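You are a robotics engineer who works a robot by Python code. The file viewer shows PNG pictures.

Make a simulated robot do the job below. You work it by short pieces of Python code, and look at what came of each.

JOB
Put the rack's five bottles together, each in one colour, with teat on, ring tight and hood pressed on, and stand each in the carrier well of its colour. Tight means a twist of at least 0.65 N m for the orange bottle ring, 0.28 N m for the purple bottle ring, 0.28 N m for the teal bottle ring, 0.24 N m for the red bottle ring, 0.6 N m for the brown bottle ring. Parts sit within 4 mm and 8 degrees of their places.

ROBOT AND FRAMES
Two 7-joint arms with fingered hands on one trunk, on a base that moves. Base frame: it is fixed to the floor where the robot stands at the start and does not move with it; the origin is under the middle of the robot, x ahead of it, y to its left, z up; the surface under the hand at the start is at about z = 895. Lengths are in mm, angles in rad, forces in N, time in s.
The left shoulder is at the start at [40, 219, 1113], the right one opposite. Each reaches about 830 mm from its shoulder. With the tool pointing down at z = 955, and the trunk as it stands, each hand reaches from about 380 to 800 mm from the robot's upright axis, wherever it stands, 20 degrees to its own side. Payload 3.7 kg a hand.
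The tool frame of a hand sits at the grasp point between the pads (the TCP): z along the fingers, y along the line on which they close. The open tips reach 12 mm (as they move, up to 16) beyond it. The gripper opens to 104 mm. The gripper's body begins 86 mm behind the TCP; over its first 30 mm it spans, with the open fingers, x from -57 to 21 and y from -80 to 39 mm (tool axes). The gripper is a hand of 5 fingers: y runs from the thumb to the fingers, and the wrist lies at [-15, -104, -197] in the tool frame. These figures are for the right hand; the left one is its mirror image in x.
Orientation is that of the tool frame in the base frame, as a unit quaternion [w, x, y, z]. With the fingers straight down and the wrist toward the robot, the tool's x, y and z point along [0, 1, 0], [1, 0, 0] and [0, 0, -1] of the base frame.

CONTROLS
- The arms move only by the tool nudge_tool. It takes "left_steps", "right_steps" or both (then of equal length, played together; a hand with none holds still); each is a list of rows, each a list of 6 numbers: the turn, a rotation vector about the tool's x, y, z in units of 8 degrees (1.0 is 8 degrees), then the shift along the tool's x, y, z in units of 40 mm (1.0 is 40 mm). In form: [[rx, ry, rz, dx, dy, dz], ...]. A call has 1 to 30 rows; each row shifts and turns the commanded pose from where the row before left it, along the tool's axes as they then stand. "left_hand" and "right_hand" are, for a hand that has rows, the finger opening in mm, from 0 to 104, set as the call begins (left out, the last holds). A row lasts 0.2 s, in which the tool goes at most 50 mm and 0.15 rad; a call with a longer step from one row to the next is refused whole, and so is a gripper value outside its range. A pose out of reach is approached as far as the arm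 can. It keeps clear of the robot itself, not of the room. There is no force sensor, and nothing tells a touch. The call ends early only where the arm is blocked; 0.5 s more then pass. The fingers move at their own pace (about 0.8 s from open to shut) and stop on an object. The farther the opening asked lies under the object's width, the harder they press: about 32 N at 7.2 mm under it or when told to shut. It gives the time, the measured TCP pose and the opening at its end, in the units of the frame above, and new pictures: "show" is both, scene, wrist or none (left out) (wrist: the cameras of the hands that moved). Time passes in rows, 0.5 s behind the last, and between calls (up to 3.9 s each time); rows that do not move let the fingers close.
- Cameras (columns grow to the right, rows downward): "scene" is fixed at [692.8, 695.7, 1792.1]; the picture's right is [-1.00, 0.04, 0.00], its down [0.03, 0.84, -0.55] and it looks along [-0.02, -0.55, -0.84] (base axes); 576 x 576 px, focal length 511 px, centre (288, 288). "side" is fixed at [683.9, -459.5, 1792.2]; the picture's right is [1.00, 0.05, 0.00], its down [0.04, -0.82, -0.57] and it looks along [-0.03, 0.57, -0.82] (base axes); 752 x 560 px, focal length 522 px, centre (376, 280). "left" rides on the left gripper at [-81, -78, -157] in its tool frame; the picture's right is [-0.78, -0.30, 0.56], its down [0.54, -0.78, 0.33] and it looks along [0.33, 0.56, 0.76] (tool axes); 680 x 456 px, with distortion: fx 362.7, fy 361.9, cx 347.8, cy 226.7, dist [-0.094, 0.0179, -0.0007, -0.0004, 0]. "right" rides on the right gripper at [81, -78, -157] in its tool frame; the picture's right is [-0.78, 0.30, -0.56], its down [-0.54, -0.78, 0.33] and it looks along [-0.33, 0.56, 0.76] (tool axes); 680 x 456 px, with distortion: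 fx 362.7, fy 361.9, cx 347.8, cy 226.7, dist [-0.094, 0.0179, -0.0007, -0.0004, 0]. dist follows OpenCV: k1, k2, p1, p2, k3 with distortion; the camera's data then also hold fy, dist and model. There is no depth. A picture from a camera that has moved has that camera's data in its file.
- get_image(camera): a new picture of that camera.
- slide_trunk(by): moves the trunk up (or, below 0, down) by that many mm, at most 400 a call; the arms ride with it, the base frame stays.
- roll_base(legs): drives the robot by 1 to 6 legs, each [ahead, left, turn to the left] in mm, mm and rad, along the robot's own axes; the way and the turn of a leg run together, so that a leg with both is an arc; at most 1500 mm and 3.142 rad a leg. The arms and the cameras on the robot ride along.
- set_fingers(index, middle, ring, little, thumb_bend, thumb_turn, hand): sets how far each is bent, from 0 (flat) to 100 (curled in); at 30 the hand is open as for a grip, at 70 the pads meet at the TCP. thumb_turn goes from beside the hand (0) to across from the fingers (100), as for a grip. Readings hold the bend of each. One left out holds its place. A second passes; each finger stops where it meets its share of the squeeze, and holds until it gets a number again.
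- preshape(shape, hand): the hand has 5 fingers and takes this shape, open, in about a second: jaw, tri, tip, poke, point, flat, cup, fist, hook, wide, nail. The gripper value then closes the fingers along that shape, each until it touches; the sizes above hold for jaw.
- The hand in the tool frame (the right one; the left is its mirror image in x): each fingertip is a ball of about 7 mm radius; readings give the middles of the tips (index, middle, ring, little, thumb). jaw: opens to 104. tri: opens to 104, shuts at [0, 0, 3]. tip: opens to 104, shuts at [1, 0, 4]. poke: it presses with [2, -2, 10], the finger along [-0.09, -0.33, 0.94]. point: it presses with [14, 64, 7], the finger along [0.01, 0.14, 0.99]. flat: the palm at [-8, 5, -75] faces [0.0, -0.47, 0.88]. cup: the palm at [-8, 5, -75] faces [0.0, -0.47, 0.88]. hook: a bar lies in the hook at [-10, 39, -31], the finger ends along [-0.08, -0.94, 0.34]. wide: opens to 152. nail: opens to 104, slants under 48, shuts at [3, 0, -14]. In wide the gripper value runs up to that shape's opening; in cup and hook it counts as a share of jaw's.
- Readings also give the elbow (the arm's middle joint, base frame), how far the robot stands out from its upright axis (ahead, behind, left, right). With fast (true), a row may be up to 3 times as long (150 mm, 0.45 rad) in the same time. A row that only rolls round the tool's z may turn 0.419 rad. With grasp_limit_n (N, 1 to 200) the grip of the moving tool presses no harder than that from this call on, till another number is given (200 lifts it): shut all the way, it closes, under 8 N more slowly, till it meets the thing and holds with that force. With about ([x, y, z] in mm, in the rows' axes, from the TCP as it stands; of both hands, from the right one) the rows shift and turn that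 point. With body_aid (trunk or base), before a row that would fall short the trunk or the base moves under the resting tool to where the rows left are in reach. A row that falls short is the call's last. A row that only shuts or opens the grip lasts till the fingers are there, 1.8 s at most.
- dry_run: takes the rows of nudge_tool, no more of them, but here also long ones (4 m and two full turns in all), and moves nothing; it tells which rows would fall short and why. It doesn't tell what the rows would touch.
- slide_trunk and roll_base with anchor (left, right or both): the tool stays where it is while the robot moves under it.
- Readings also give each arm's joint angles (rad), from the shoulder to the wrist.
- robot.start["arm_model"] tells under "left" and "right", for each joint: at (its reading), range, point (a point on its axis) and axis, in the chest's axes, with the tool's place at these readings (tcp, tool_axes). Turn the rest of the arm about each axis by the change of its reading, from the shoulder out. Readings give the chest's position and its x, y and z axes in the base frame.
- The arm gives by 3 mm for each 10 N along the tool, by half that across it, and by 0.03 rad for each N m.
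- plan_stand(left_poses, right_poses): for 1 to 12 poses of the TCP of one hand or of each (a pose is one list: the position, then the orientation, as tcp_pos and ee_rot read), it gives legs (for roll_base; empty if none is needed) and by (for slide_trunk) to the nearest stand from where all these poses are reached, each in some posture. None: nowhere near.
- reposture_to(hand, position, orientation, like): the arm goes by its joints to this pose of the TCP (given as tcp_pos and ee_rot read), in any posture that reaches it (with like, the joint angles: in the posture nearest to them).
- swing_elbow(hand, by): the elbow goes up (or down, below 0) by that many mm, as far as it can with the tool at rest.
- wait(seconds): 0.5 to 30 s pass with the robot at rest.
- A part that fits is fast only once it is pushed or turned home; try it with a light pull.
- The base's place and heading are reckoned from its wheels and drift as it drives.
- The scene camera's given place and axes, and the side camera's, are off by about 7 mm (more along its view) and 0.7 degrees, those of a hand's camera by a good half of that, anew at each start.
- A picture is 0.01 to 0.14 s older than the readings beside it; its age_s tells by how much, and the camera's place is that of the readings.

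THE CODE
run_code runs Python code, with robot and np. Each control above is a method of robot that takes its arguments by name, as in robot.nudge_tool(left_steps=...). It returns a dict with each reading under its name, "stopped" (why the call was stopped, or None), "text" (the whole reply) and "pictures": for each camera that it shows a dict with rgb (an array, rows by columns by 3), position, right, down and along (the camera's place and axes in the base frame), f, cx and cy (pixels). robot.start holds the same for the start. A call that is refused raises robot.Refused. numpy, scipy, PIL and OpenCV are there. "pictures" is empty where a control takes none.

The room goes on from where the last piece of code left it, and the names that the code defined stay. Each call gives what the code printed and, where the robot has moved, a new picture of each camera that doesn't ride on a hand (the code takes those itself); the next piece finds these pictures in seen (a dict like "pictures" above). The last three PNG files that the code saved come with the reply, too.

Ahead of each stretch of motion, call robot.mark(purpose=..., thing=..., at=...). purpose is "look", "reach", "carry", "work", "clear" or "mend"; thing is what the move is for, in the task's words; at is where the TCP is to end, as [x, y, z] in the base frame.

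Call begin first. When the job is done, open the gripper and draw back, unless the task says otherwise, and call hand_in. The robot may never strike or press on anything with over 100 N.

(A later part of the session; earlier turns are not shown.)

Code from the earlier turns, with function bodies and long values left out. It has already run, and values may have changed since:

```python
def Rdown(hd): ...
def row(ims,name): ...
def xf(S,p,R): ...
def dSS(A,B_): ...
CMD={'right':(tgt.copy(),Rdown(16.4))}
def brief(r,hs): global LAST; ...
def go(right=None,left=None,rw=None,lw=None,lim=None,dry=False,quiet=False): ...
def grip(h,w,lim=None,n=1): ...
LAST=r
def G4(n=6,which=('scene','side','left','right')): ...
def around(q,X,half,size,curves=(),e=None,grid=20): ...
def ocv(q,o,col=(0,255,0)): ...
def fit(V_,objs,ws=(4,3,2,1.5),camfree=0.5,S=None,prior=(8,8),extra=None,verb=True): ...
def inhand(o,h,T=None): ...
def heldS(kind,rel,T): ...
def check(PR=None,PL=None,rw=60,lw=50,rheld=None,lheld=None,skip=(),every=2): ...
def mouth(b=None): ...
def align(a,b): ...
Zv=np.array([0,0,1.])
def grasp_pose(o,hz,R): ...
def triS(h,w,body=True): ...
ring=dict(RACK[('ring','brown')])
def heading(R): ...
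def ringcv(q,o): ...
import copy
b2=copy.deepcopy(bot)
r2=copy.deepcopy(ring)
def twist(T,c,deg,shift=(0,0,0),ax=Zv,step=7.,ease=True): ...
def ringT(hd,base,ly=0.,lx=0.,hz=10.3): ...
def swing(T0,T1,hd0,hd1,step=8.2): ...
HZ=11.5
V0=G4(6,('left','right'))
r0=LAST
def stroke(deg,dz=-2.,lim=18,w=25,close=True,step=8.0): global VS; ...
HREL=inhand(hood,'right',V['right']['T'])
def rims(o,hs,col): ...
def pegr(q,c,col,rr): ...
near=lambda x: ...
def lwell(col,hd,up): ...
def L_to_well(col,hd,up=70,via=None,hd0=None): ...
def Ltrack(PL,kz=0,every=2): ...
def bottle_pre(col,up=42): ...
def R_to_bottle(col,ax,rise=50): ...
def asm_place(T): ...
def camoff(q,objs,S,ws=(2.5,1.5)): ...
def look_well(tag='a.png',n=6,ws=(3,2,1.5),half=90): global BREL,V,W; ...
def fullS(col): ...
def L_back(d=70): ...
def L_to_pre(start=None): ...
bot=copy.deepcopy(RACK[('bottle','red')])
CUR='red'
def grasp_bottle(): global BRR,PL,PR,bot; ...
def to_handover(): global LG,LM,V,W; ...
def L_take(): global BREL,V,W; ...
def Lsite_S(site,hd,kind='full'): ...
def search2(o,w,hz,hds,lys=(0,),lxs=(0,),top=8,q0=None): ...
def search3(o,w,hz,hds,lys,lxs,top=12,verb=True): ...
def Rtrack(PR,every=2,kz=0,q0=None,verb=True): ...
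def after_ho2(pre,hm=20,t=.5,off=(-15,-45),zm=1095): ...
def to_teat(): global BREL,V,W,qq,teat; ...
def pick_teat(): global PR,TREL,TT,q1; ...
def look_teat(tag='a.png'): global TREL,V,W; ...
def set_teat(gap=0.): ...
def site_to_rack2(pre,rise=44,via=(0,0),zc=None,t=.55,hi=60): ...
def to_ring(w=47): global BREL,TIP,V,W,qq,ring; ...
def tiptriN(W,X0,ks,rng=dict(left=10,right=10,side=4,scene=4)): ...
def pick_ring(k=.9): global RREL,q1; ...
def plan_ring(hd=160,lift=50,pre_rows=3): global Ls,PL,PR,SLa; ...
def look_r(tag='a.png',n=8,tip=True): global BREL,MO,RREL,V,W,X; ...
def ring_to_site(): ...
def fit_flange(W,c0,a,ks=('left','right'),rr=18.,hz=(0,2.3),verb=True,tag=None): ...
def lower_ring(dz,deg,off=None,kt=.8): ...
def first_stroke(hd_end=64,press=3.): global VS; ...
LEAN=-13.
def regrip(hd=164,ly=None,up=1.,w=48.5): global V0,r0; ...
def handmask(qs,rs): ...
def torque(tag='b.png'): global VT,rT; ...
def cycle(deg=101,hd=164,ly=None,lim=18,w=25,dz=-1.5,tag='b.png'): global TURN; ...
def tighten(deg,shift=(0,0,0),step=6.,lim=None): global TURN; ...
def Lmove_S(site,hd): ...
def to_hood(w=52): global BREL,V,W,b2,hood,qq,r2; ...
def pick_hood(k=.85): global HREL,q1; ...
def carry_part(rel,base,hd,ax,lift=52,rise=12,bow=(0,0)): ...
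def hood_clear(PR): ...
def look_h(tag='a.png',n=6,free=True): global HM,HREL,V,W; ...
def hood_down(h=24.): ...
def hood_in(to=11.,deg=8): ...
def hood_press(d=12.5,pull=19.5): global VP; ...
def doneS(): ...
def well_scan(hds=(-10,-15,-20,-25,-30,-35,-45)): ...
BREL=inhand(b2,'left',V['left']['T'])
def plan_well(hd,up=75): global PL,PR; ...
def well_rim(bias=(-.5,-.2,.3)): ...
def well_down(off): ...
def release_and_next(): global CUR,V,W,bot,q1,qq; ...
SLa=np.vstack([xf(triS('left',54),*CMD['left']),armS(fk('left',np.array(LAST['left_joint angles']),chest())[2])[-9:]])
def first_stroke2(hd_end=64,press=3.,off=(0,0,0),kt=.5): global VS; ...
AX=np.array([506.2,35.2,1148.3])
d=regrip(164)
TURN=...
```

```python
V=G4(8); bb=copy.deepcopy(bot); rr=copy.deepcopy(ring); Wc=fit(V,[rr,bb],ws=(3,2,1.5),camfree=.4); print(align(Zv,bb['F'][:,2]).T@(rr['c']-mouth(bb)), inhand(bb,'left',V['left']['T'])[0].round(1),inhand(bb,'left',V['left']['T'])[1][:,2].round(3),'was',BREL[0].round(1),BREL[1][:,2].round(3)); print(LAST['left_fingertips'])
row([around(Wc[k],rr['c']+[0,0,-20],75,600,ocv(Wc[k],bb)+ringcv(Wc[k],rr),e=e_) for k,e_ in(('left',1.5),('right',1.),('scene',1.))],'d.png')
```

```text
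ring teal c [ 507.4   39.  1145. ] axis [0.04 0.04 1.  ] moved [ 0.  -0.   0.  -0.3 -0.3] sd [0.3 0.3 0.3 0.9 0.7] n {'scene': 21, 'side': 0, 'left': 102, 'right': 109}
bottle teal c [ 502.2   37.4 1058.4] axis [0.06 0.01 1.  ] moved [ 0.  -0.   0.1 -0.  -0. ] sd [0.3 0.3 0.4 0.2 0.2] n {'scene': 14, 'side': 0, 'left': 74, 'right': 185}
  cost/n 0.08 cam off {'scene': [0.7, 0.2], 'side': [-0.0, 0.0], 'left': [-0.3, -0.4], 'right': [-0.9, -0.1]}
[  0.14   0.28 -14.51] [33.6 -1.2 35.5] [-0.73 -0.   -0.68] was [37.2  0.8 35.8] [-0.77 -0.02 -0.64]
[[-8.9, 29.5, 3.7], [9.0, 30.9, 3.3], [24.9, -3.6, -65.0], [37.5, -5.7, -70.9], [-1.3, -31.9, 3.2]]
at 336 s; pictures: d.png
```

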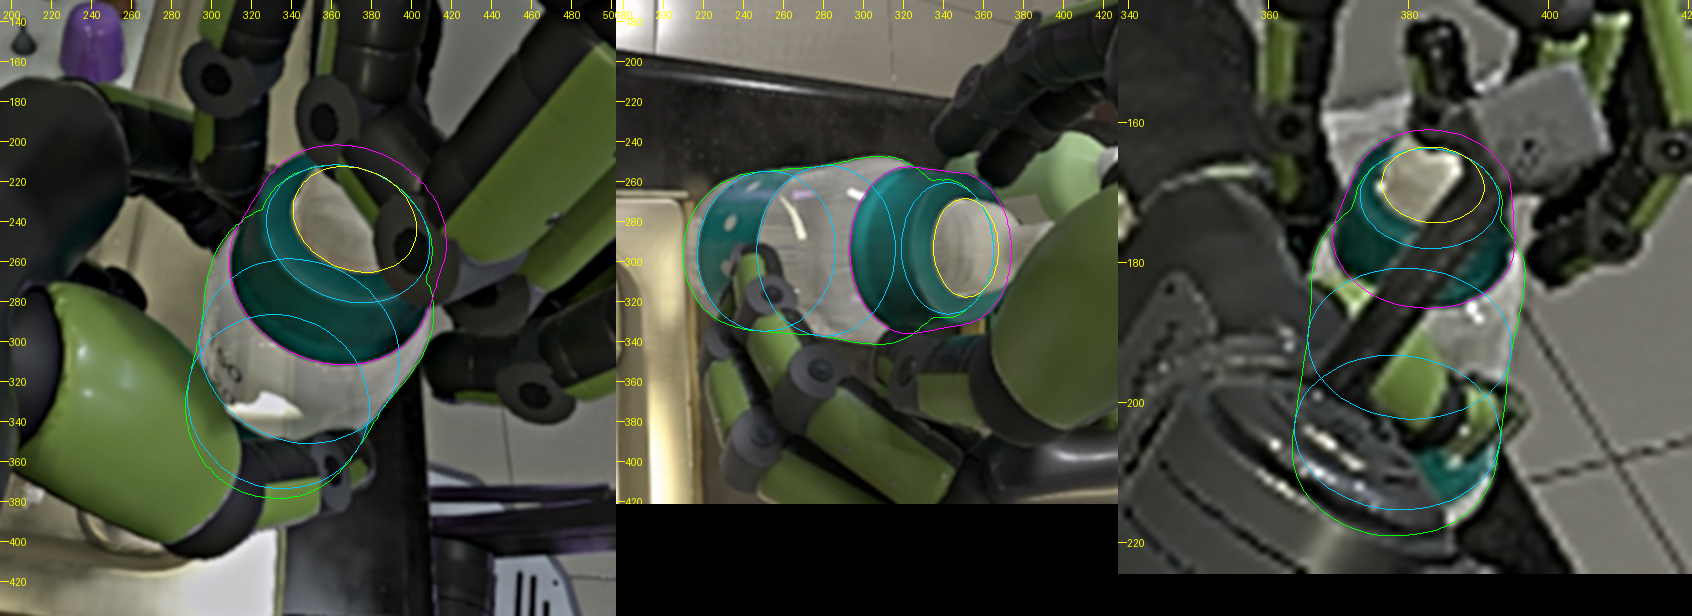

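```python
def axis_now(V_=None):
    V_=V_ or V0; T=V_['right']['T']; a=bot['F'][:,2]*.75+ring['F'][:,2]*.25; a/=np.linalg.norm(a)
    ct=T[1].T@(ring['c']+a*HZ-T[0]); ct[:2]=ct[:2]*.75+np.array([.3,.1])*.25
    return ct,a
def stroke2(deg,dz=-1.,lim=18,w=25,close=True,step=8.,kax=1.):
    global VS,CT,AXD,TURN
    if close: CT,AXD=axis_now(); AXD=Zv+(AXD-Zv)*kax; AXD/=np.linalg.norm(AXD)
    T=CMD['right']; c=T[0]+T[1]@CT; PR=twist(T,c,-deg,(0,0,0),ax=AXD,step=step); n=len(PR)
    PR=[(p+AXD*dz*min(1,.5+.5*(i+1)/n),R) for i,(p,R) in enumerate(PR)]
    cl=[round(dSS(xf(triS('right',42),*T),SLa)) for T in PR]; r_=Rtrack(PR,verb=False); print('   clear',cl,np.round(r_[:3],2),'CT',CT.round(1),'axis',AXD.round(3)); assert min(cl)>=1 and r_[2]<.5
    robot.mark(purpose='work',thing=CUR+' bottle ring',at=PR[-1][0].tolist())
    if close: grip('right',w,lim)
    VS=G4(6,('left','right'))
    go(right=PR,lim=None if close else lim); brief(LAST,['left']); TURN+=deg; AX[2]-=deg/360*3.5; print('   turned',round(TURN),'heading',round(heading(CMD['right'][1])))
    return torque()
stroke2(72,dz=-.8,lim=22,w=22,kax=.8)
```

```text
clear [6, 7, 9, 12, 14, 17, 15, 12, 9, 7] [0.21 0.5  0.  ] CT [ 1.2 -1.7  2.7] axis [0.04 0.02 1.  ]
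t337.1 R tcp [506.9, 39.4, 1159.1] err [ 0.2  3.9 -1.5] mrad [ 2.  1. -5.] w 32.5 q [ 1.77  0.11 -1.43  1.34  2.35 -1.5  -1.53] el [ 519. -294. 1294.] z1230.3 
   tips [9.2, 23.5, 4.2] [-8.8, 22.9, 4.3] [0.3, -26.5, 3.2] [56.0, 58.0, 98.0, 99.0, 55.0, 100.0]
t339.6 R tcp [509.7, 40.2, 1156.2] err [ 1.   3.9 -3.5] mrad [5. 1. 1.] w 31.0 q [ 2.22  0.24 -1.83  1.85  1.96 -0.74 -0.02] el [ 462. -346. 1412.] z1228.3 
t339.6 L tcp [507.5, 40.1, 1108.1] err [-0.5  0.4  1.6] mrad [ 4.  5. -2.] w 41.7 q [ 1.34  0.92 -1.26  1.74  2.36 -1.23 -0.03] el [ 341.  384. 1187.] z1228.3 
   turned 359 heading 92
left n 262 inl 190 rot mrad [ 0.7  0.3 -0.7] shift [ 0.1 -0.7 -0.2]
   TWIST ~ 0.02 N m; R wrist 1 L wrist -2 thumb x -1.7
at 340 s; pictures: scene, side, b.png
```

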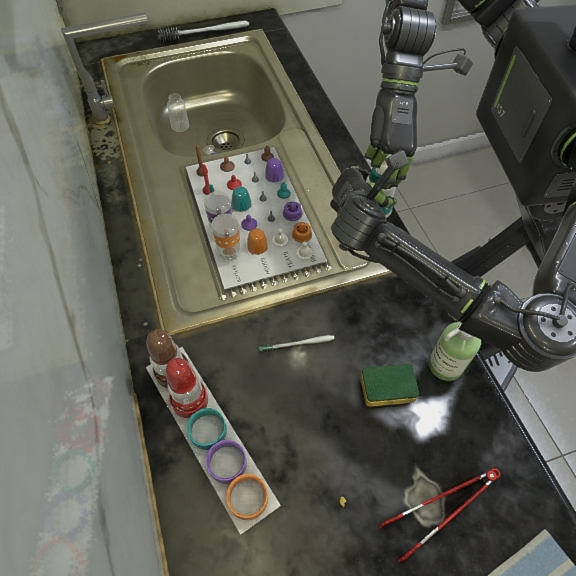

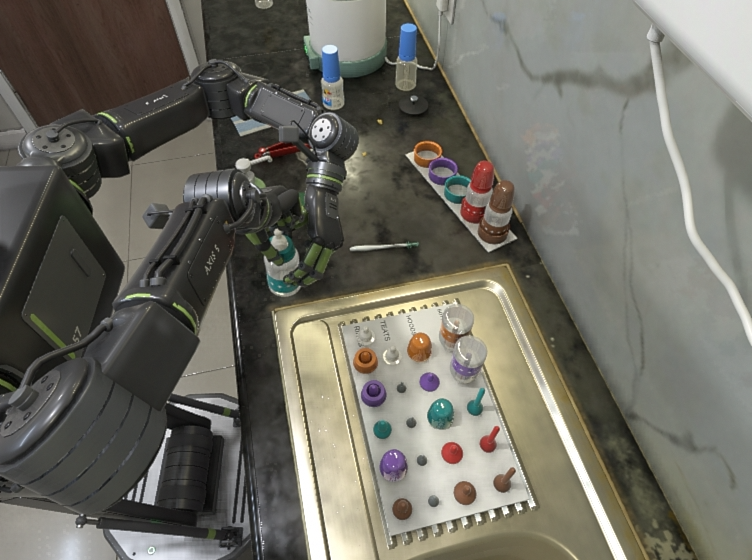

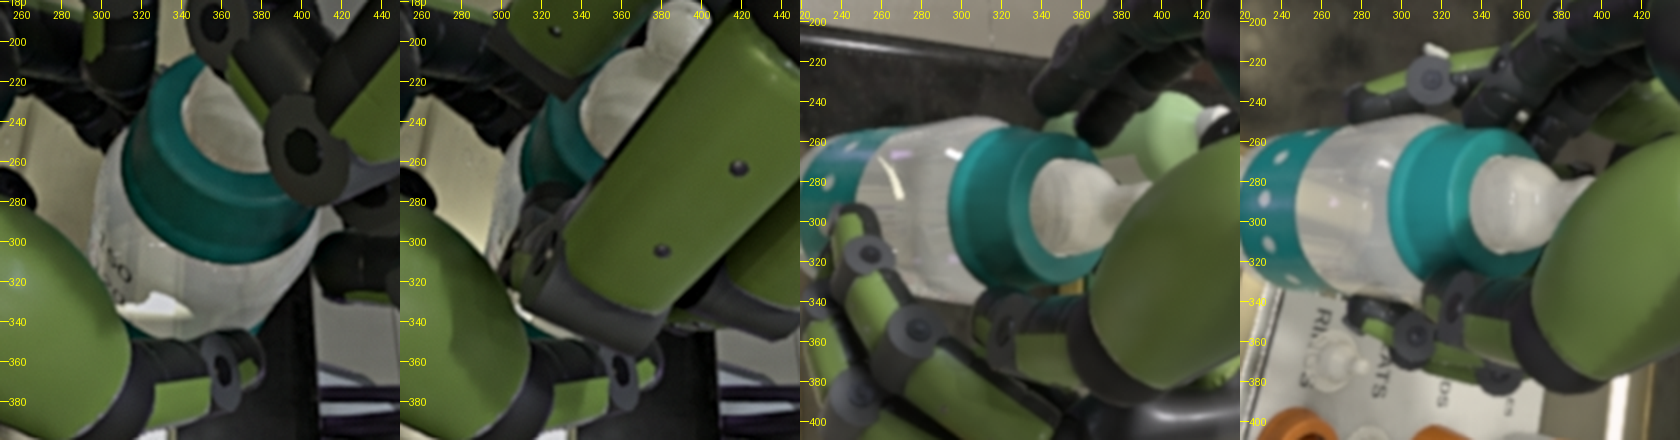

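```python
stroke2(26,dz=-.2,lim=22,w=22,close=False)
```

```text
clear [6, 5, 4, 4, 4] [0.17 0.5  0.  ] CT [ 1.2 -1.7  2.7] axis [0.04 0.02 1.  ]
t341.0 R tcp [510.0, 39.2, 1157.3] err [ 0.6  3.2 -2.2] mrad [ 5. -4. -1.] w 30.9 q [ 2.47  0.09 -2.    1.89  1.85 -0.7   0.62] el [ 410. -305. 1472.] z1228.7 
t341.0 L tcp [507.7, 40.3, 1108.3] err [-0.3  0.6  1.8] mrad [ 2.  9. -4.] w 42.1 q [ 1.34  0.92 -1.26  1.73  2.36 -1.23 -0.04] el [ 339.  382. 1188.] z1228.7 
   turned 385 heading 66
left n 221 inl 153 rot mrad [-1.4  2.7 -1.4] shift [ 0.4 -0.6 -0.4]
   TWIST ~ 0.05 N m; R wrist -1 L wrist -4 thumb x -0.2
at 341 s; pictures: scene, side, b.png
```

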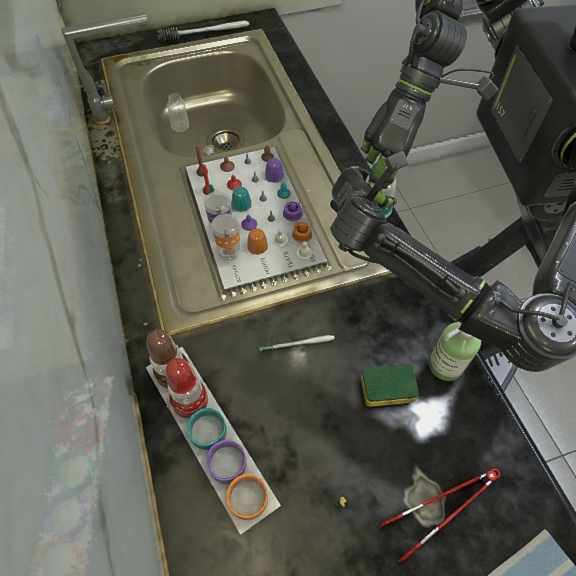

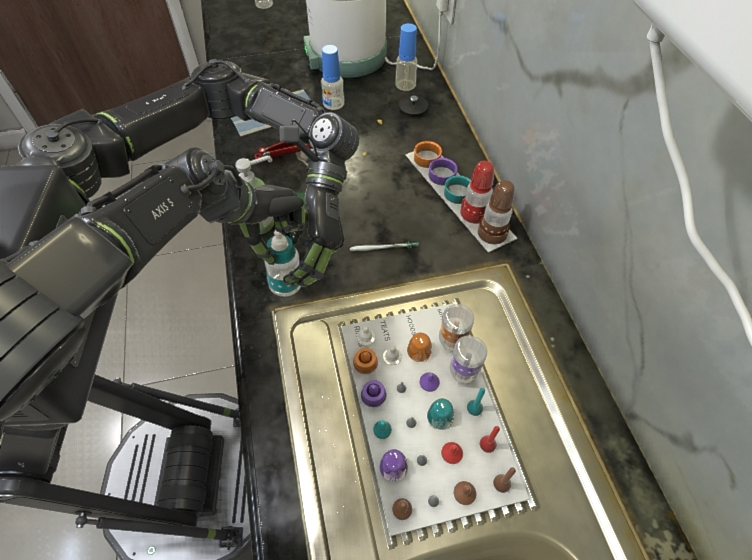

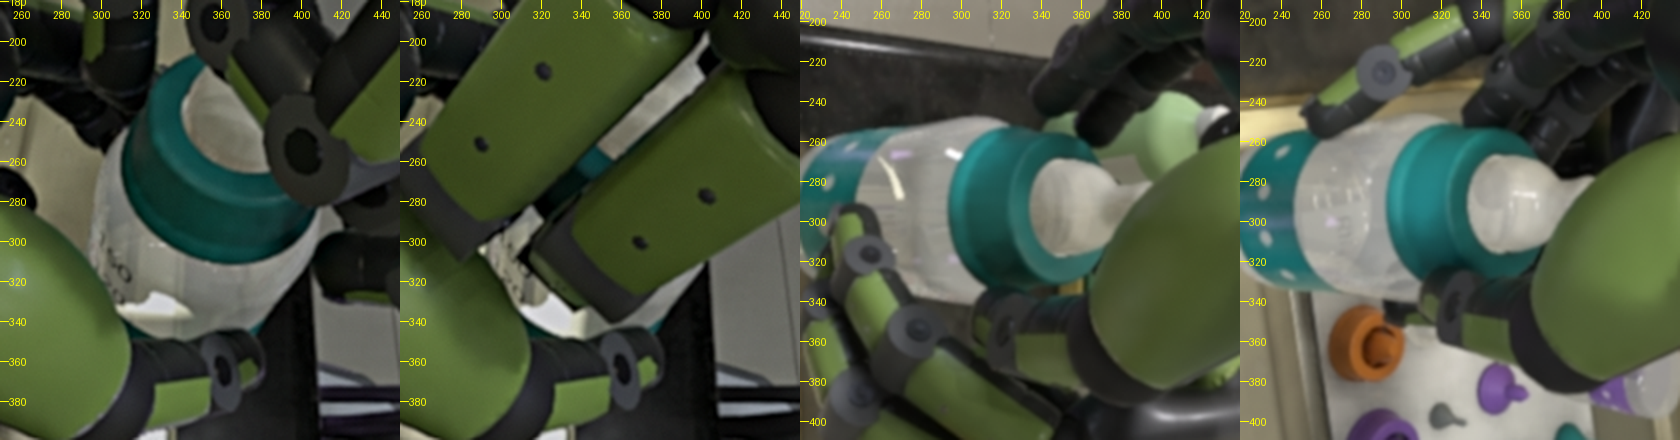

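```python
def regrip2(hd=164,ly=None,up=1.,w=48.5,ax=Zv):
    global V0,r0
    ly=LEAN if ly is None else ly; p,R=CMD['right']; T0=(p+[0,0,up],R); T1=ringT(hd,AX,ly,0,HZ)
    R1=align(Zv,ax)@T1[1]; c=T1[0]+T1[1]@np.array([.3,.1,3.6]); T1=(c-R1@np.array([.3,.1,3.6]),R1)
    PR=[T0]*2+swing(T0,T1,heading(R),hd,step=8.2); cl=[round(dSS(xf(triS('right',w+8),*T),SLa)) for T in PR]; print('   clear',cl,'end off',np.linalg.norm(PR[-1][0]-T1[0]).round(2),np.abs(PR[-1][1]-R1).max().round(3))
    robot.mark(purpose='reach',thing=CUR+' bottle ring',at=T1[0].tolist())
    go(right=PR,rw=w)
    V0=G4(5,('left','right','scene')); r0=LAST; ring['prior']=(3,3); ring.pop('teat',None); ring['nohole']=True; bot['hr']=(0,84); bot['prior']=(2,2)
    fit(V0,[ring,bot],ws=(3,2,1.5),camfree=.4,verb=False); a=bot['F'][:,2]; d=align(Zv,a).T@(ring['c']-mouth())
    print('   free: ring',ring['c'].round(1),'ax',a.round(3),'ring-mouth',d.round(1),'in hand',(V0['right']['T'][1].T@(ring['c']+a*HZ-V0['right']['T'][0])).round(1))
    return d
print(AX)
AX=np.array([507.8,35.4,1144.6]); ax_=np.array([.035,.01,1]); ax_/=np.linalg.norm(ax_)
d=regrip2(156,-6,ax=ax_)
```

```text
[ 506.7    36.   1144.58]
   clear [0, 0, 0, 1, 3, 6, 9, 12, 14, 11, 8, 5, 1, 0] end off 0.0 0.0
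t344.2 R tcp [508.9, 39.4, 1156.4] err [ 0.9  4.1 -3.3] mrad [0. 4. 4.] w 48.8 q [ 1.78  0.06 -1.46  1.26  2.38 -1.54 -1.38] el [ 514. -284. 1297.] z1232.3 
   free: ring [ 507.9   39.7 1143.4] ax [0.07 0.02 1.  ] ring-mouth [  0.2   0.2 -14.7] in hand [-0.4 -0.9  2. ]
at 344 s; pictures: scene, side
```

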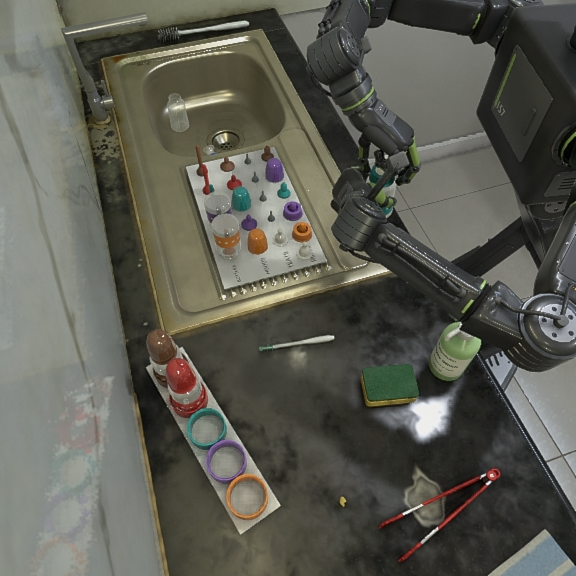

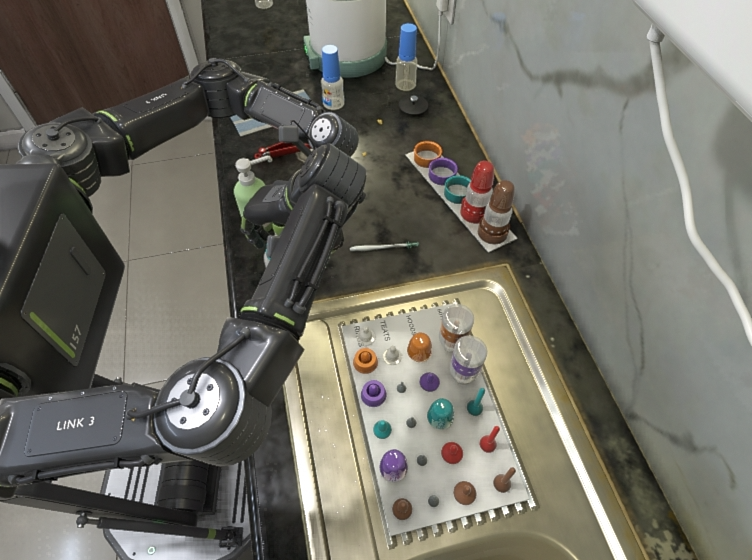

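```python
stroke2(52,dz=-.6,lim=22,w=22,kax=.9); print('L tips',LAST['left_fingertips'])
```

```text
clear [6, 8, 10, 13, 15, 15, 12, 11] [0.16 0.46 0.  ] CT [-0.2 -0.6  2. ] axis [0.06 0.02 1.  ]
t345.3 R tcp [507.7, 39.0, 1155.7] err [-0.3  3.7 -4. ] mrad [-3.  2.  1.] w 33.4 q [ 1.78  0.06 -1.46  1.26  2.38 -1.54 -1.38] el [ 514. -284. 1297.] z1232.2 
   tips [7.7, 24.2, 4.3] [-8.6, 24.4, 3.6] [-0.9, -25.1, 2.5] [56.0, 57.0, 98.0, 99.0, 56.0, 100.0]
t347.3 R tcp [508.6, 39.0, 1155.4] err [ 0.5  3.  -3.7] mrad [ 1. -0.  3.] w 31.6 q [ 2.01  0.27 -1.68  1.7   2.16 -0.92 -0.4 ] el [ 495. -350. 1360.] z1230.0 
t347.3 L tcp [508.7, 39.6, 1107.7] err [ 0.7 -0.1  1.2] mrad [ 2.  3. -8.] w 42.1 q [ 1.34  0.92 -1.26  1.74  2.36 -1.23 -0.04] el [ 341.  384. 1188.] z1230.0 
   turned 437 heading 104
left n 270 inl 185 rot mrad [-2.   0.3 -4.6] shift [0.3 0.  0.2]
   TWIST ~ 0.15 N m; R wrist 3 L wrist -8 thumb x -2.8
L tips [[-7.5, 29.6, 4.0], [8.5, 30.4, 3.4], [24.9, -3.6, -65.0], [37.5, -5.7, -70.9], [1.6, -31.7, 2.6]]
at 347 s; pictures: scene, side, b.png
```

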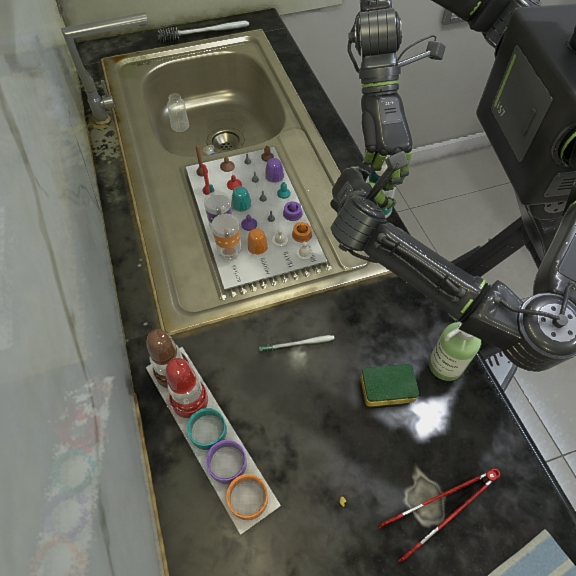

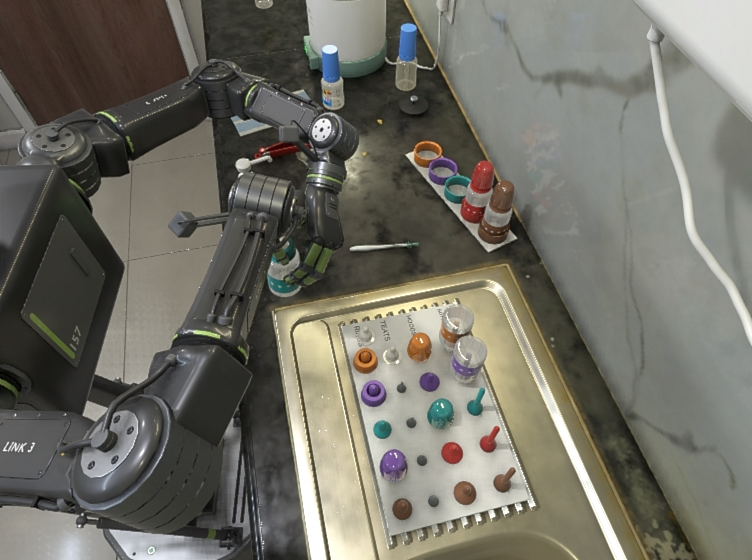

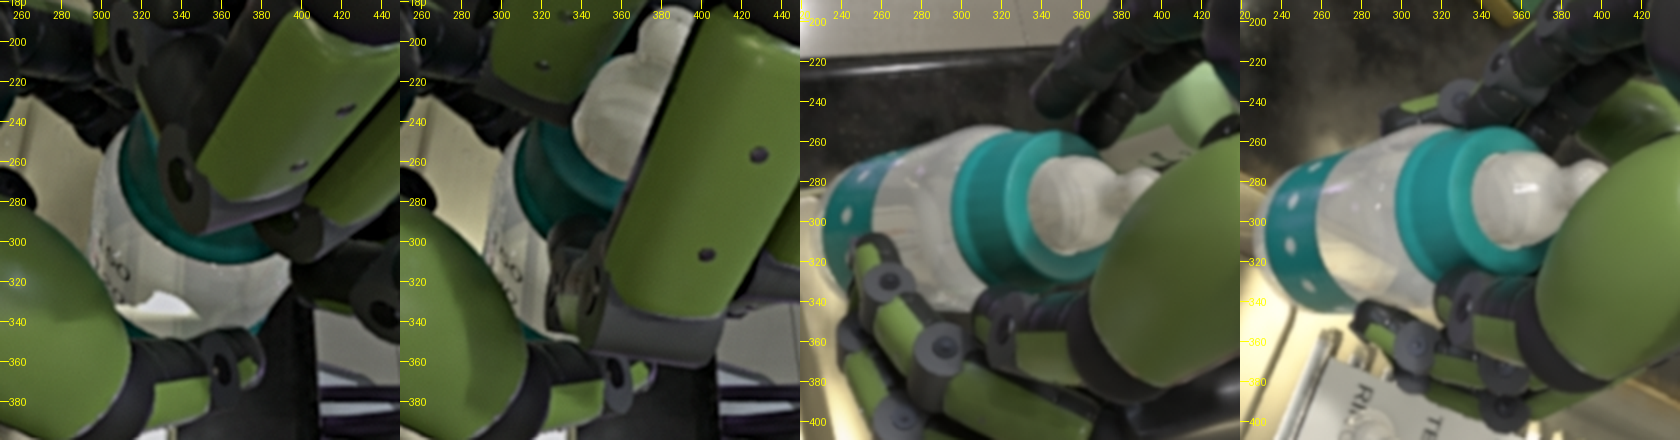

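```python
stroke2(16,dz=0,lim=28,close=False,step=6.); print('L tips',LAST['left_fingertips'],'R tips',LAST['right_fingertips'])
```

```text
clear [10, 8, 6, 5] [0.13 0.66 0.  ] CT [-0.2 -0.6  2. ] axis [0.06 0.02 1.  ]
t348.5 R tcp [508.5, 39.4, 1156.0] err [ 0.2  3.3 -3.1] mrad [-1. -2. 10.] w 30.3 q [ 2.16  0.26 -1.8   1.79  2.06 -0.79 -0.03] el [ 473. -347. 1398.] z1229.5 
t348.5 L tcp [509.8, 40.6, 1108.8] err [1.8 0.9 2.3] mrad [  1.   5. -12.] w 42.2 q [ 1.34  0.92 -1.26  1.73  2.36 -1.24 -0.04] el [ 339.  378. 1188.] z1229.5 
   turned 453 heading 88
left n 237 inl 137 rot mrad [ -0.6   2.1 -12.7] shift [0.5 0.4 1. ]
   TWIST ~ 0.42 N m; R wrist 10 L wrist -12 thumb x -4.3
L tips [[-9.9, 30.4, 4.2], [7.6, 31.9, 4.3], [24.9, -3.6, -65.0], [37.5, -5.7, -70.9], [2.2, -31.2, 2.5]] R tips [[8.6, 23.8, 3.8], [-9.6, 25.3, 4.2], [-25.0, -3.3, -66.6], [-37.9, -7.1, -70.5], [-4.3, -24.5, 3.6]]
at 348 s; pictures: scene, side, b.png
```

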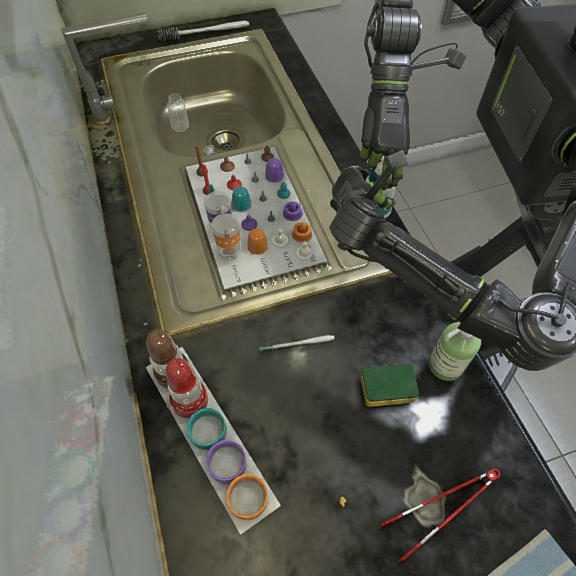

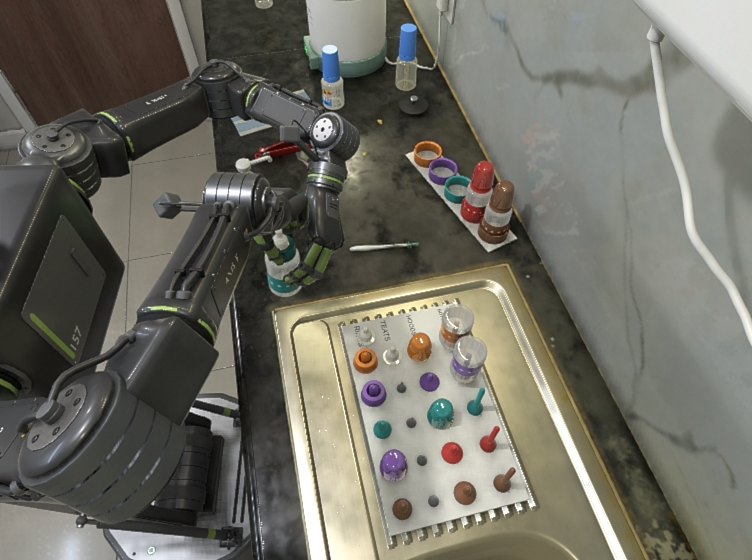

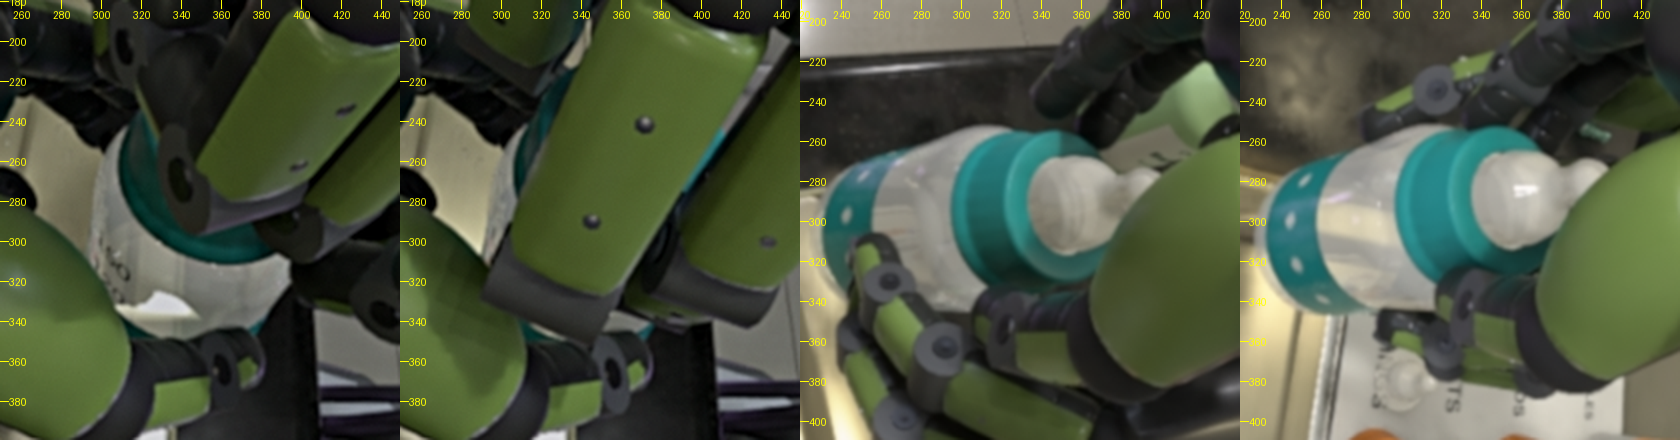

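```python
stroke2(6,dz=0,lim=30,close=False,step=6.); print('L tips',LAST['left_fingertips'],'R tips',LAST['right_fingertips'])
HK=('hood','teal'); SLA={'site2':np.vstack([SLa,heldS('full',BREL,CMD['left'])])}
search2(HK,50,24,range(-45,136,15),top=10)
```

```text
clear [5, 5] [0.09 0.65 0.  ] CT [-0.2 -0.6  2. ] axis [0.06 0.02 1.  ]
t349.4 R tcp [508.0, 38.8, 1156.8] err [-0.4  2.6 -2.3] mrad [ 6. -2. 17.] w 29.1 q [ 2.24  0.24 -1.86  1.82  2.05 -0.73  0.11] el [ 460. -344. 1419.] z1227.3 
t349.4 L tcp [509.5, 40.9, 1108.4] err [1.5 1.2 1.9] mrad [  0.   6. -19.] w 42.2 q [ 1.35  0.91 -1.26  1.73  2.37 -1.25 -0.04] el [ 341.  382. 1183.] z1227.3 
   turned 459 heading 82
left n 252 inl 131 rot mrad [ -2.8   3.6 -17.5] shift [0.1 0.8 0.8]
   TWIST ~ 0.58 N m; R wrist 17 L wrist -19 thumb x -3.1
L tips [[-9.9, 30.4, 4.2], [7.9, 30.9, 3.9], [24.9, -3.6, -65.0], [37.5, -5.7, -70.9], [1.0, -31.9, 3.5]] R tips [[8.6, 23.8, 3.8], [-9.6, 25.3, 4.2], [-25.0, -3.3, -66.6], [-37.9, -7.1, -70.5], [-3.1, -24.6, 3.2]]
  ('hood', 'teal') d 19.9 hd -30 lean 0,0 by peg L {'site2': 99} q [ 1.26  0.18 -1.35  1.12  0.58 -1.55  1.53]
  ('hood', 'teal') d 14.3 hd -45 lean 0,0 by peg L {'site2': 97} q [ 1.31  0.08 -1.42  0.95  0.65 -1.64  1.74]
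  ('hood', 'teal') d 10.1 hd -15 lean 0,0 by peg L {'site2': 113} q [ 1.25  0.28 -1.35  1.23  0.61 -1.41  1.33]
  ('hood', 'teal') d 8.3 hd 45 lean 0,0 by peg L {'site2': 141} q [ 1.28  0.45 -1.37  1.16  1.3  -0.88  0.01]
  ('hood', 'teal') d 4.8 hd 0 lean 0,0 by peg L {'site2': 113} q [ 1.26  0.36 -1.38  1.29  0.7  -1.24  1.1 ]
  ('hood', 'teal') d 3.3 hd 90 lean 0,0 by peg L {'site2': 215} q [ 1.32  0.15 -1.12  0.43  1.72 -1.32 -1.33]
  ('hood', 'teal') d 3.0 hd 60 lean 0,0 by ('bottle', 'purple') L {'site2': 170} q [ 1.27  0.4  -1.3   1.01  1.53 -0.95 -0.46]
  ('hood', 'teal') d 0.9 hd 75 lean 0,0 by ('bottle', 'purple') L {'site2': 201} q [ 1.27  0.31 -1.2   0.8   1.66 -1.11 -0.89]
  ('hood', 'teal') d 0.5 hd 15 lean 0,0 by peg L {'site2': 108} q [ 1.3   0.42 -1.45  1.3   0.86 -1.05  0.85]
  ('hood', 'teal') d -2.8 hd 30 lean 0,0 by peg L {'site2': 119} q [ 1.29  0.45 -1.42  1.26  1.05 -0.92  0.47]
at 349 s; pictures: scene, side, b.png
```

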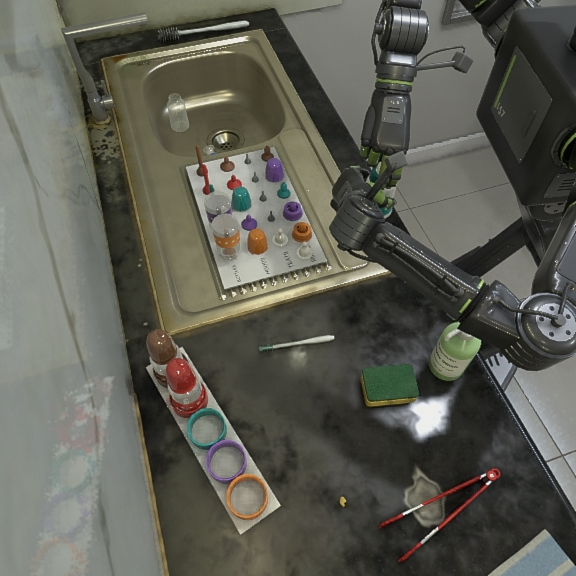

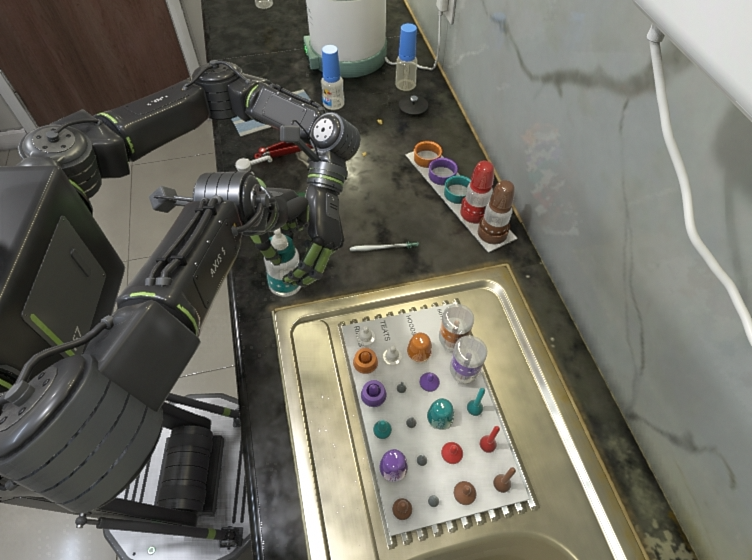

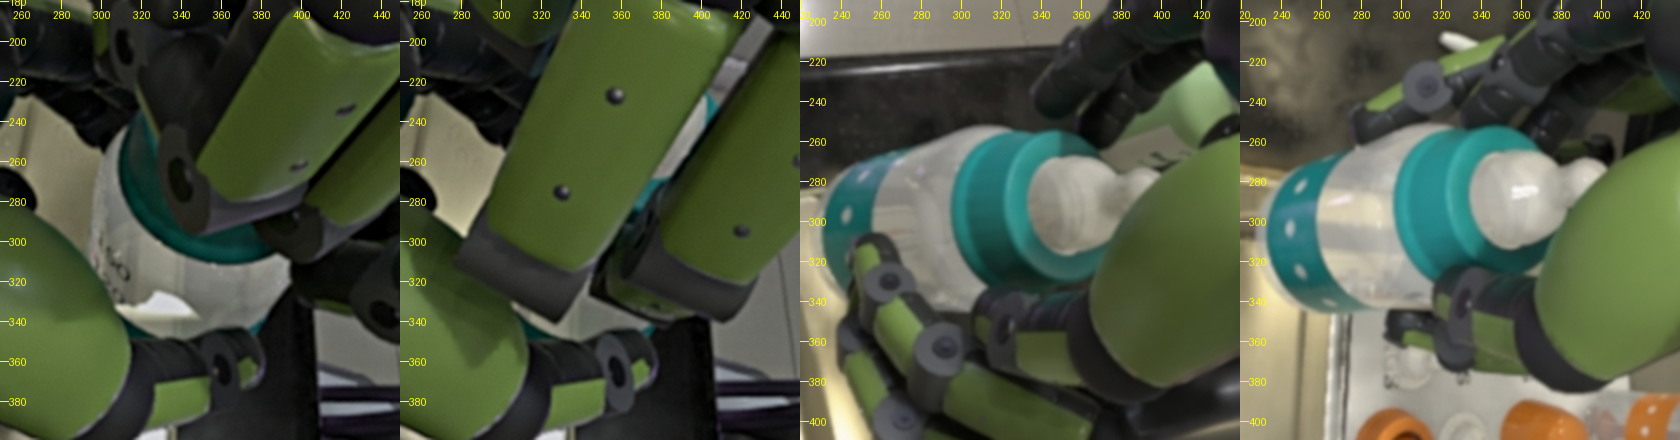

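```python
search2(HK,52,24,range(42,58,3),top=6)
GH=grasp_pose(HK,24,Rdown(49)); pre=(GH[0]+[0,0,42],GH[1]); PR=site_to_rack2(pre,rise=62,via=(0,-42))
print(Rtrack(PR,verb=False)); check(PR,None,rw=52,lw=54,lheld=('bottle',BREL))
a=bot['F'][:,2]; tS=np.array([[*(mouth()+a*z),r] for z,r in ((8,13),(18,9),(26,6),(33,6))]); print('teat',[round(dSS(xf(triS('right',52),*T),tS)) for T in PR])
```

```text
('hood', 'teal') d 9.0 hd 48 lean 0,0 by ('bottle', 'purple') L {'site2': 146} q [ 1.28  0.44 -1.36  1.14  1.35 -0.89 -0.08]
  ('hood', 'teal') d 8.3 hd 45 lean 0,0 by peg L {'site2': 141} q [ 1.28  0.45 -1.37  1.16  1.3  -0.88  0.01]
  ('hood', 'teal') d 7.5 hd 51 lean 0,0 by ('bottle', 'purple') L {'site2': 152} q [ 1.28  0.43 -1.35  1.11  1.4  -0.9  -0.18]
  ('hood', 'teal') d 5.6 hd 54 lean 0,0 by ('bottle', 'purple') L {'site2': 158} q [ 1.28  0.43 -1.34  1.08  1.45 -0.91 -0.27]
  ('hood', 'teal') d 5.6 hd 42 lean 0,0 by peg L {'site2': 136} q [ 1.28  0.45 -1.38  1.18  1.24 -0.89  0.11]
  ('hood', 'teal') d 4.0 hd 57 lean 0,0 by ('bottle', 'purple') L {'site2': 163} q [ 1.27  0.41 -1.31  1.05  1.48 -0.93 -0.37]
(np.float64(0.08375886262763999), np.float64(0.49678410177316357), np.float64(4.28150813913776e-09), array([ 1.72,  0.41, -2.07,  1.17,  1.98, -0.59, -0.14]), array([ 512.97, -392.43, 1263.83]), np.float64(-0.5904899129585632))
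20 rows
  R-L [2, 2, 4, 13, 22, 29, 31, 35, 58, 93, 122, 140, 156, 177, 172, 166, 159, 153, 149, 148]
  R-rack [237, 237, 241, 253, 271, 282, 278, 268, 256, 240, 220, 188, 149, 111, 76, 45, 24, 13, 11, 9]
  L-rack 158  disp 59  chest 59  mgR 50  mgL 50  ikerr 0
  end R [ 1.72  0.41 -2.07  1.17  1.98 -0.59 -0.14] [ 513. -392. 1264.] L [ 1.34  0.93 -1.26  1.74  2.36 -1.23 -0.04] [ 340.  384. 1186.]
teat [8, 8, 10, 10, 16, 15, 18, 47, 86, 126, 161, 187, 198, 191, 191, 195, 197, 197, 198, 198]
at 349 s; pictures: none, as the robot has not moved
```

```python
GH=grasp_pose(HK,24,Rdown(47.5)); pre=(GH[0]+[0,0,42],GH[1]); PR=site_to_rack2(pre,rise=62,via=(0,-42))
PR=[CMD['right']]+PR
to_hood()
```

```text
t355.2 R tcp [783.9, -120.9, 974.5] err [ 0.8  2.6 -0.7] mrad [-0. -6. -1.] w 53.0 q [ 1.73  0.4  -2.08  1.2   1.92 -0.57 -0.05] el [ 511. -394. 1270.] z1231.0 
t355.2 L tcp [508.4, 39.7, 1106.0] err [ 0.4  0.  -0.5] mrad [ 1. -1. -2.] w 42.2 q [ 1.34  0.93 -1.26  1.75  2.36 -1.22 -0.04] el [ 338.  385. 1190.] z1231.0 
locate n 1230 cost/n 0.035 true-read [-0.  -0.4 -0. ] true-cmd [ 0.6  3.  -0.1] mrad [-1.5 -5.7 -1.5]
hood teal c [ 782.6 -124.1  905.8] axis [ 0. -0.  1.] moved [-0.1 -0.1  0.5  0.   0.1] sd [0.5 0.2 0.7 0.4 0.5] n {'right': 83}
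  cost/n 0.027 cam off {'right': [-0.0, 0.0]}
   rack [ 782.7 -124.   905.2]
ring-mouth [ -0.1  -0.6 -15.5] axes [0.06 0.06 1.  ] [0.07 0.03 1.  ]
rigid base [ 502.2   37.2 1056.1] axis [0.07 0.02 1.  ] moved [-0.  -0.1 -0.2  0.2 -0.2] sd [0.3 0.3 0.3 0.2 0.1] cost/n 0.061 off [[-0.4, -0.4], [0.5, 0.4], [-0.7, -0.7]]
tip miss [ 0.  -0.2] ring [ 507.8   39.3 1142.1]
at 355 s; pictures: scene, side, a.png
```

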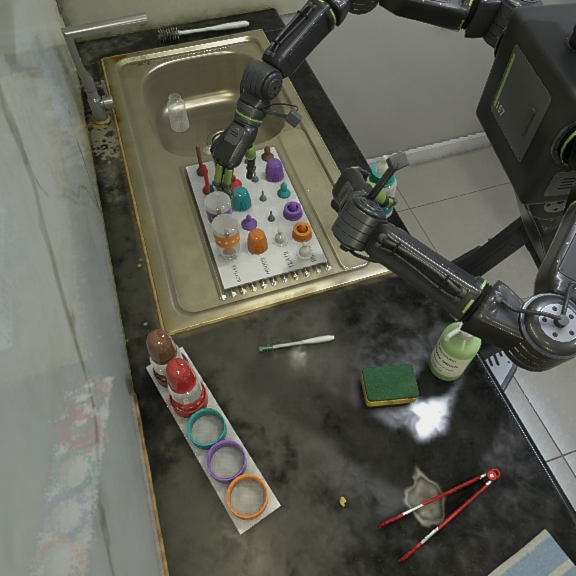

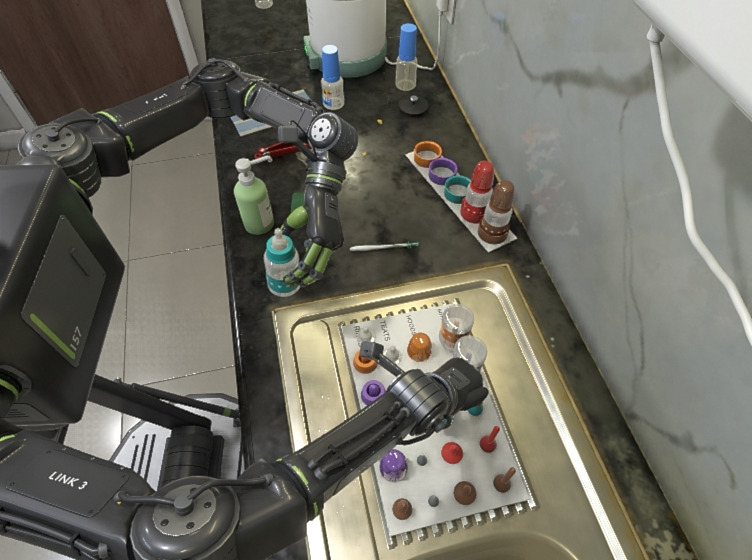

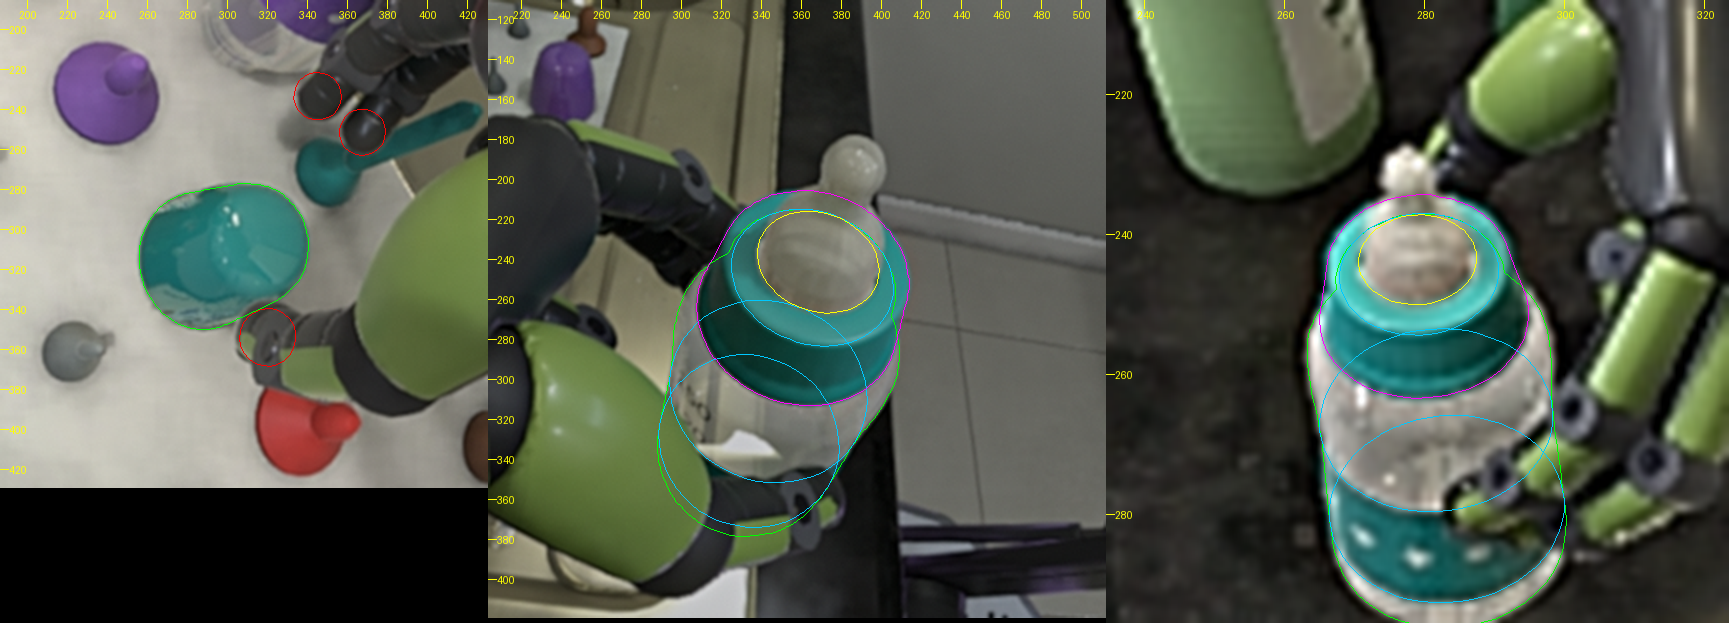

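```python
pick_hood()
a=b2['F'][:,2]; PR=carry_part(HREL,r2['c']+a*61+[0,-1.5,0],142,a,lift=56,bow=(0,-55))
print(Rtrack(PR,verb=False)); check(PR,None,rw=38,lw=54,rheld=('hood',HREL),lheld=('bottle',BREL)); print(hood_clear(PR))
```

```text
t356.8 R tcp [782.4, -123.1, 932.0] err [-0.1  3.  -0.9] mrad [-0. -6. -1.] w 53.0 q [ 1.64  0.4  -2.08  1.16  1.88 -0.51 -0.07] el [ 513. -389. 1244.] z1231.0 
t357.9 R tcp [782.5, -123.2, 932.2] err [-0.   2.9 -0.7] mrad [-0. -6. -1.] w 32.8 q [ 1.64  0.4  -2.08  1.16  1.88 -0.51 -0.07] el [ 513. -389. 1244.] z1231.0 
   tips [8.0, 23.6, 4.1] [-8.6, 23.7, 3.9] [-0.3, -26.1, 3.8] [57.0, 57.0, 98.0, 99.0, 56.0, 100.0]
locate n 1193 cost/n 0.039 true-read [ 0.2 -0.4 -0.2] true-cmd [ 0.9  2.7 -0.5] mrad [-1.1 -5.6 -1.5]
hood teal c [ 782.5 -123.   905.8] axis [0.01 0.01 1.  ] moved [ 0.   1.3 -0.  -0.7  0.2] sd [0.5 0.2 0.6 0.4 0.8] n {'right': 89}
  cost/n 0.048 cam off {'right': [0.0, 0.0]}
HREL [ 1.1 -0.4 26.7] [-0.    0.01 -1.  ]
(np.float64(0.11593590592982428), np.float64(0.346388640731083), np.float64(1.4180969766276563e-08), array([ 1.92,  0.01, -1.47,  1.07,  2.52, -1.62, -1.14]), array([ 502.84, -266.61, 1342.34]), np.float64(-0.513))
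19 rows
  R-L [147, 146, 146, 151, 165, 188, 183, 164, 144, 131, 117, 97, 74, 56, 44, 37, 31, 25, 23]
  R-rack [-23, -23, -15, 12, 38, 71, 101, 132, 164, 197, 224, 244, 250, 259, 268, 271, 271, 272, 273]
  L-rack 159  disp 61  chest 134  mgR 35  mgL 51  ikerr 0
  end R [ 1.92  0.01 -1.47  1.07  2.52 -1.62 -1.14] [ 503. -267. 1342.] L [ 1.33  0.93 -1.27  1.74  2.35 -1.22 -0.05] [ 340.  385. 1188.]
[np.float64(15.5), np.float64(11.4), np.float64(8.2), np.float64(7.0)]
at 358 s; pictures: scene, side, a.png
```

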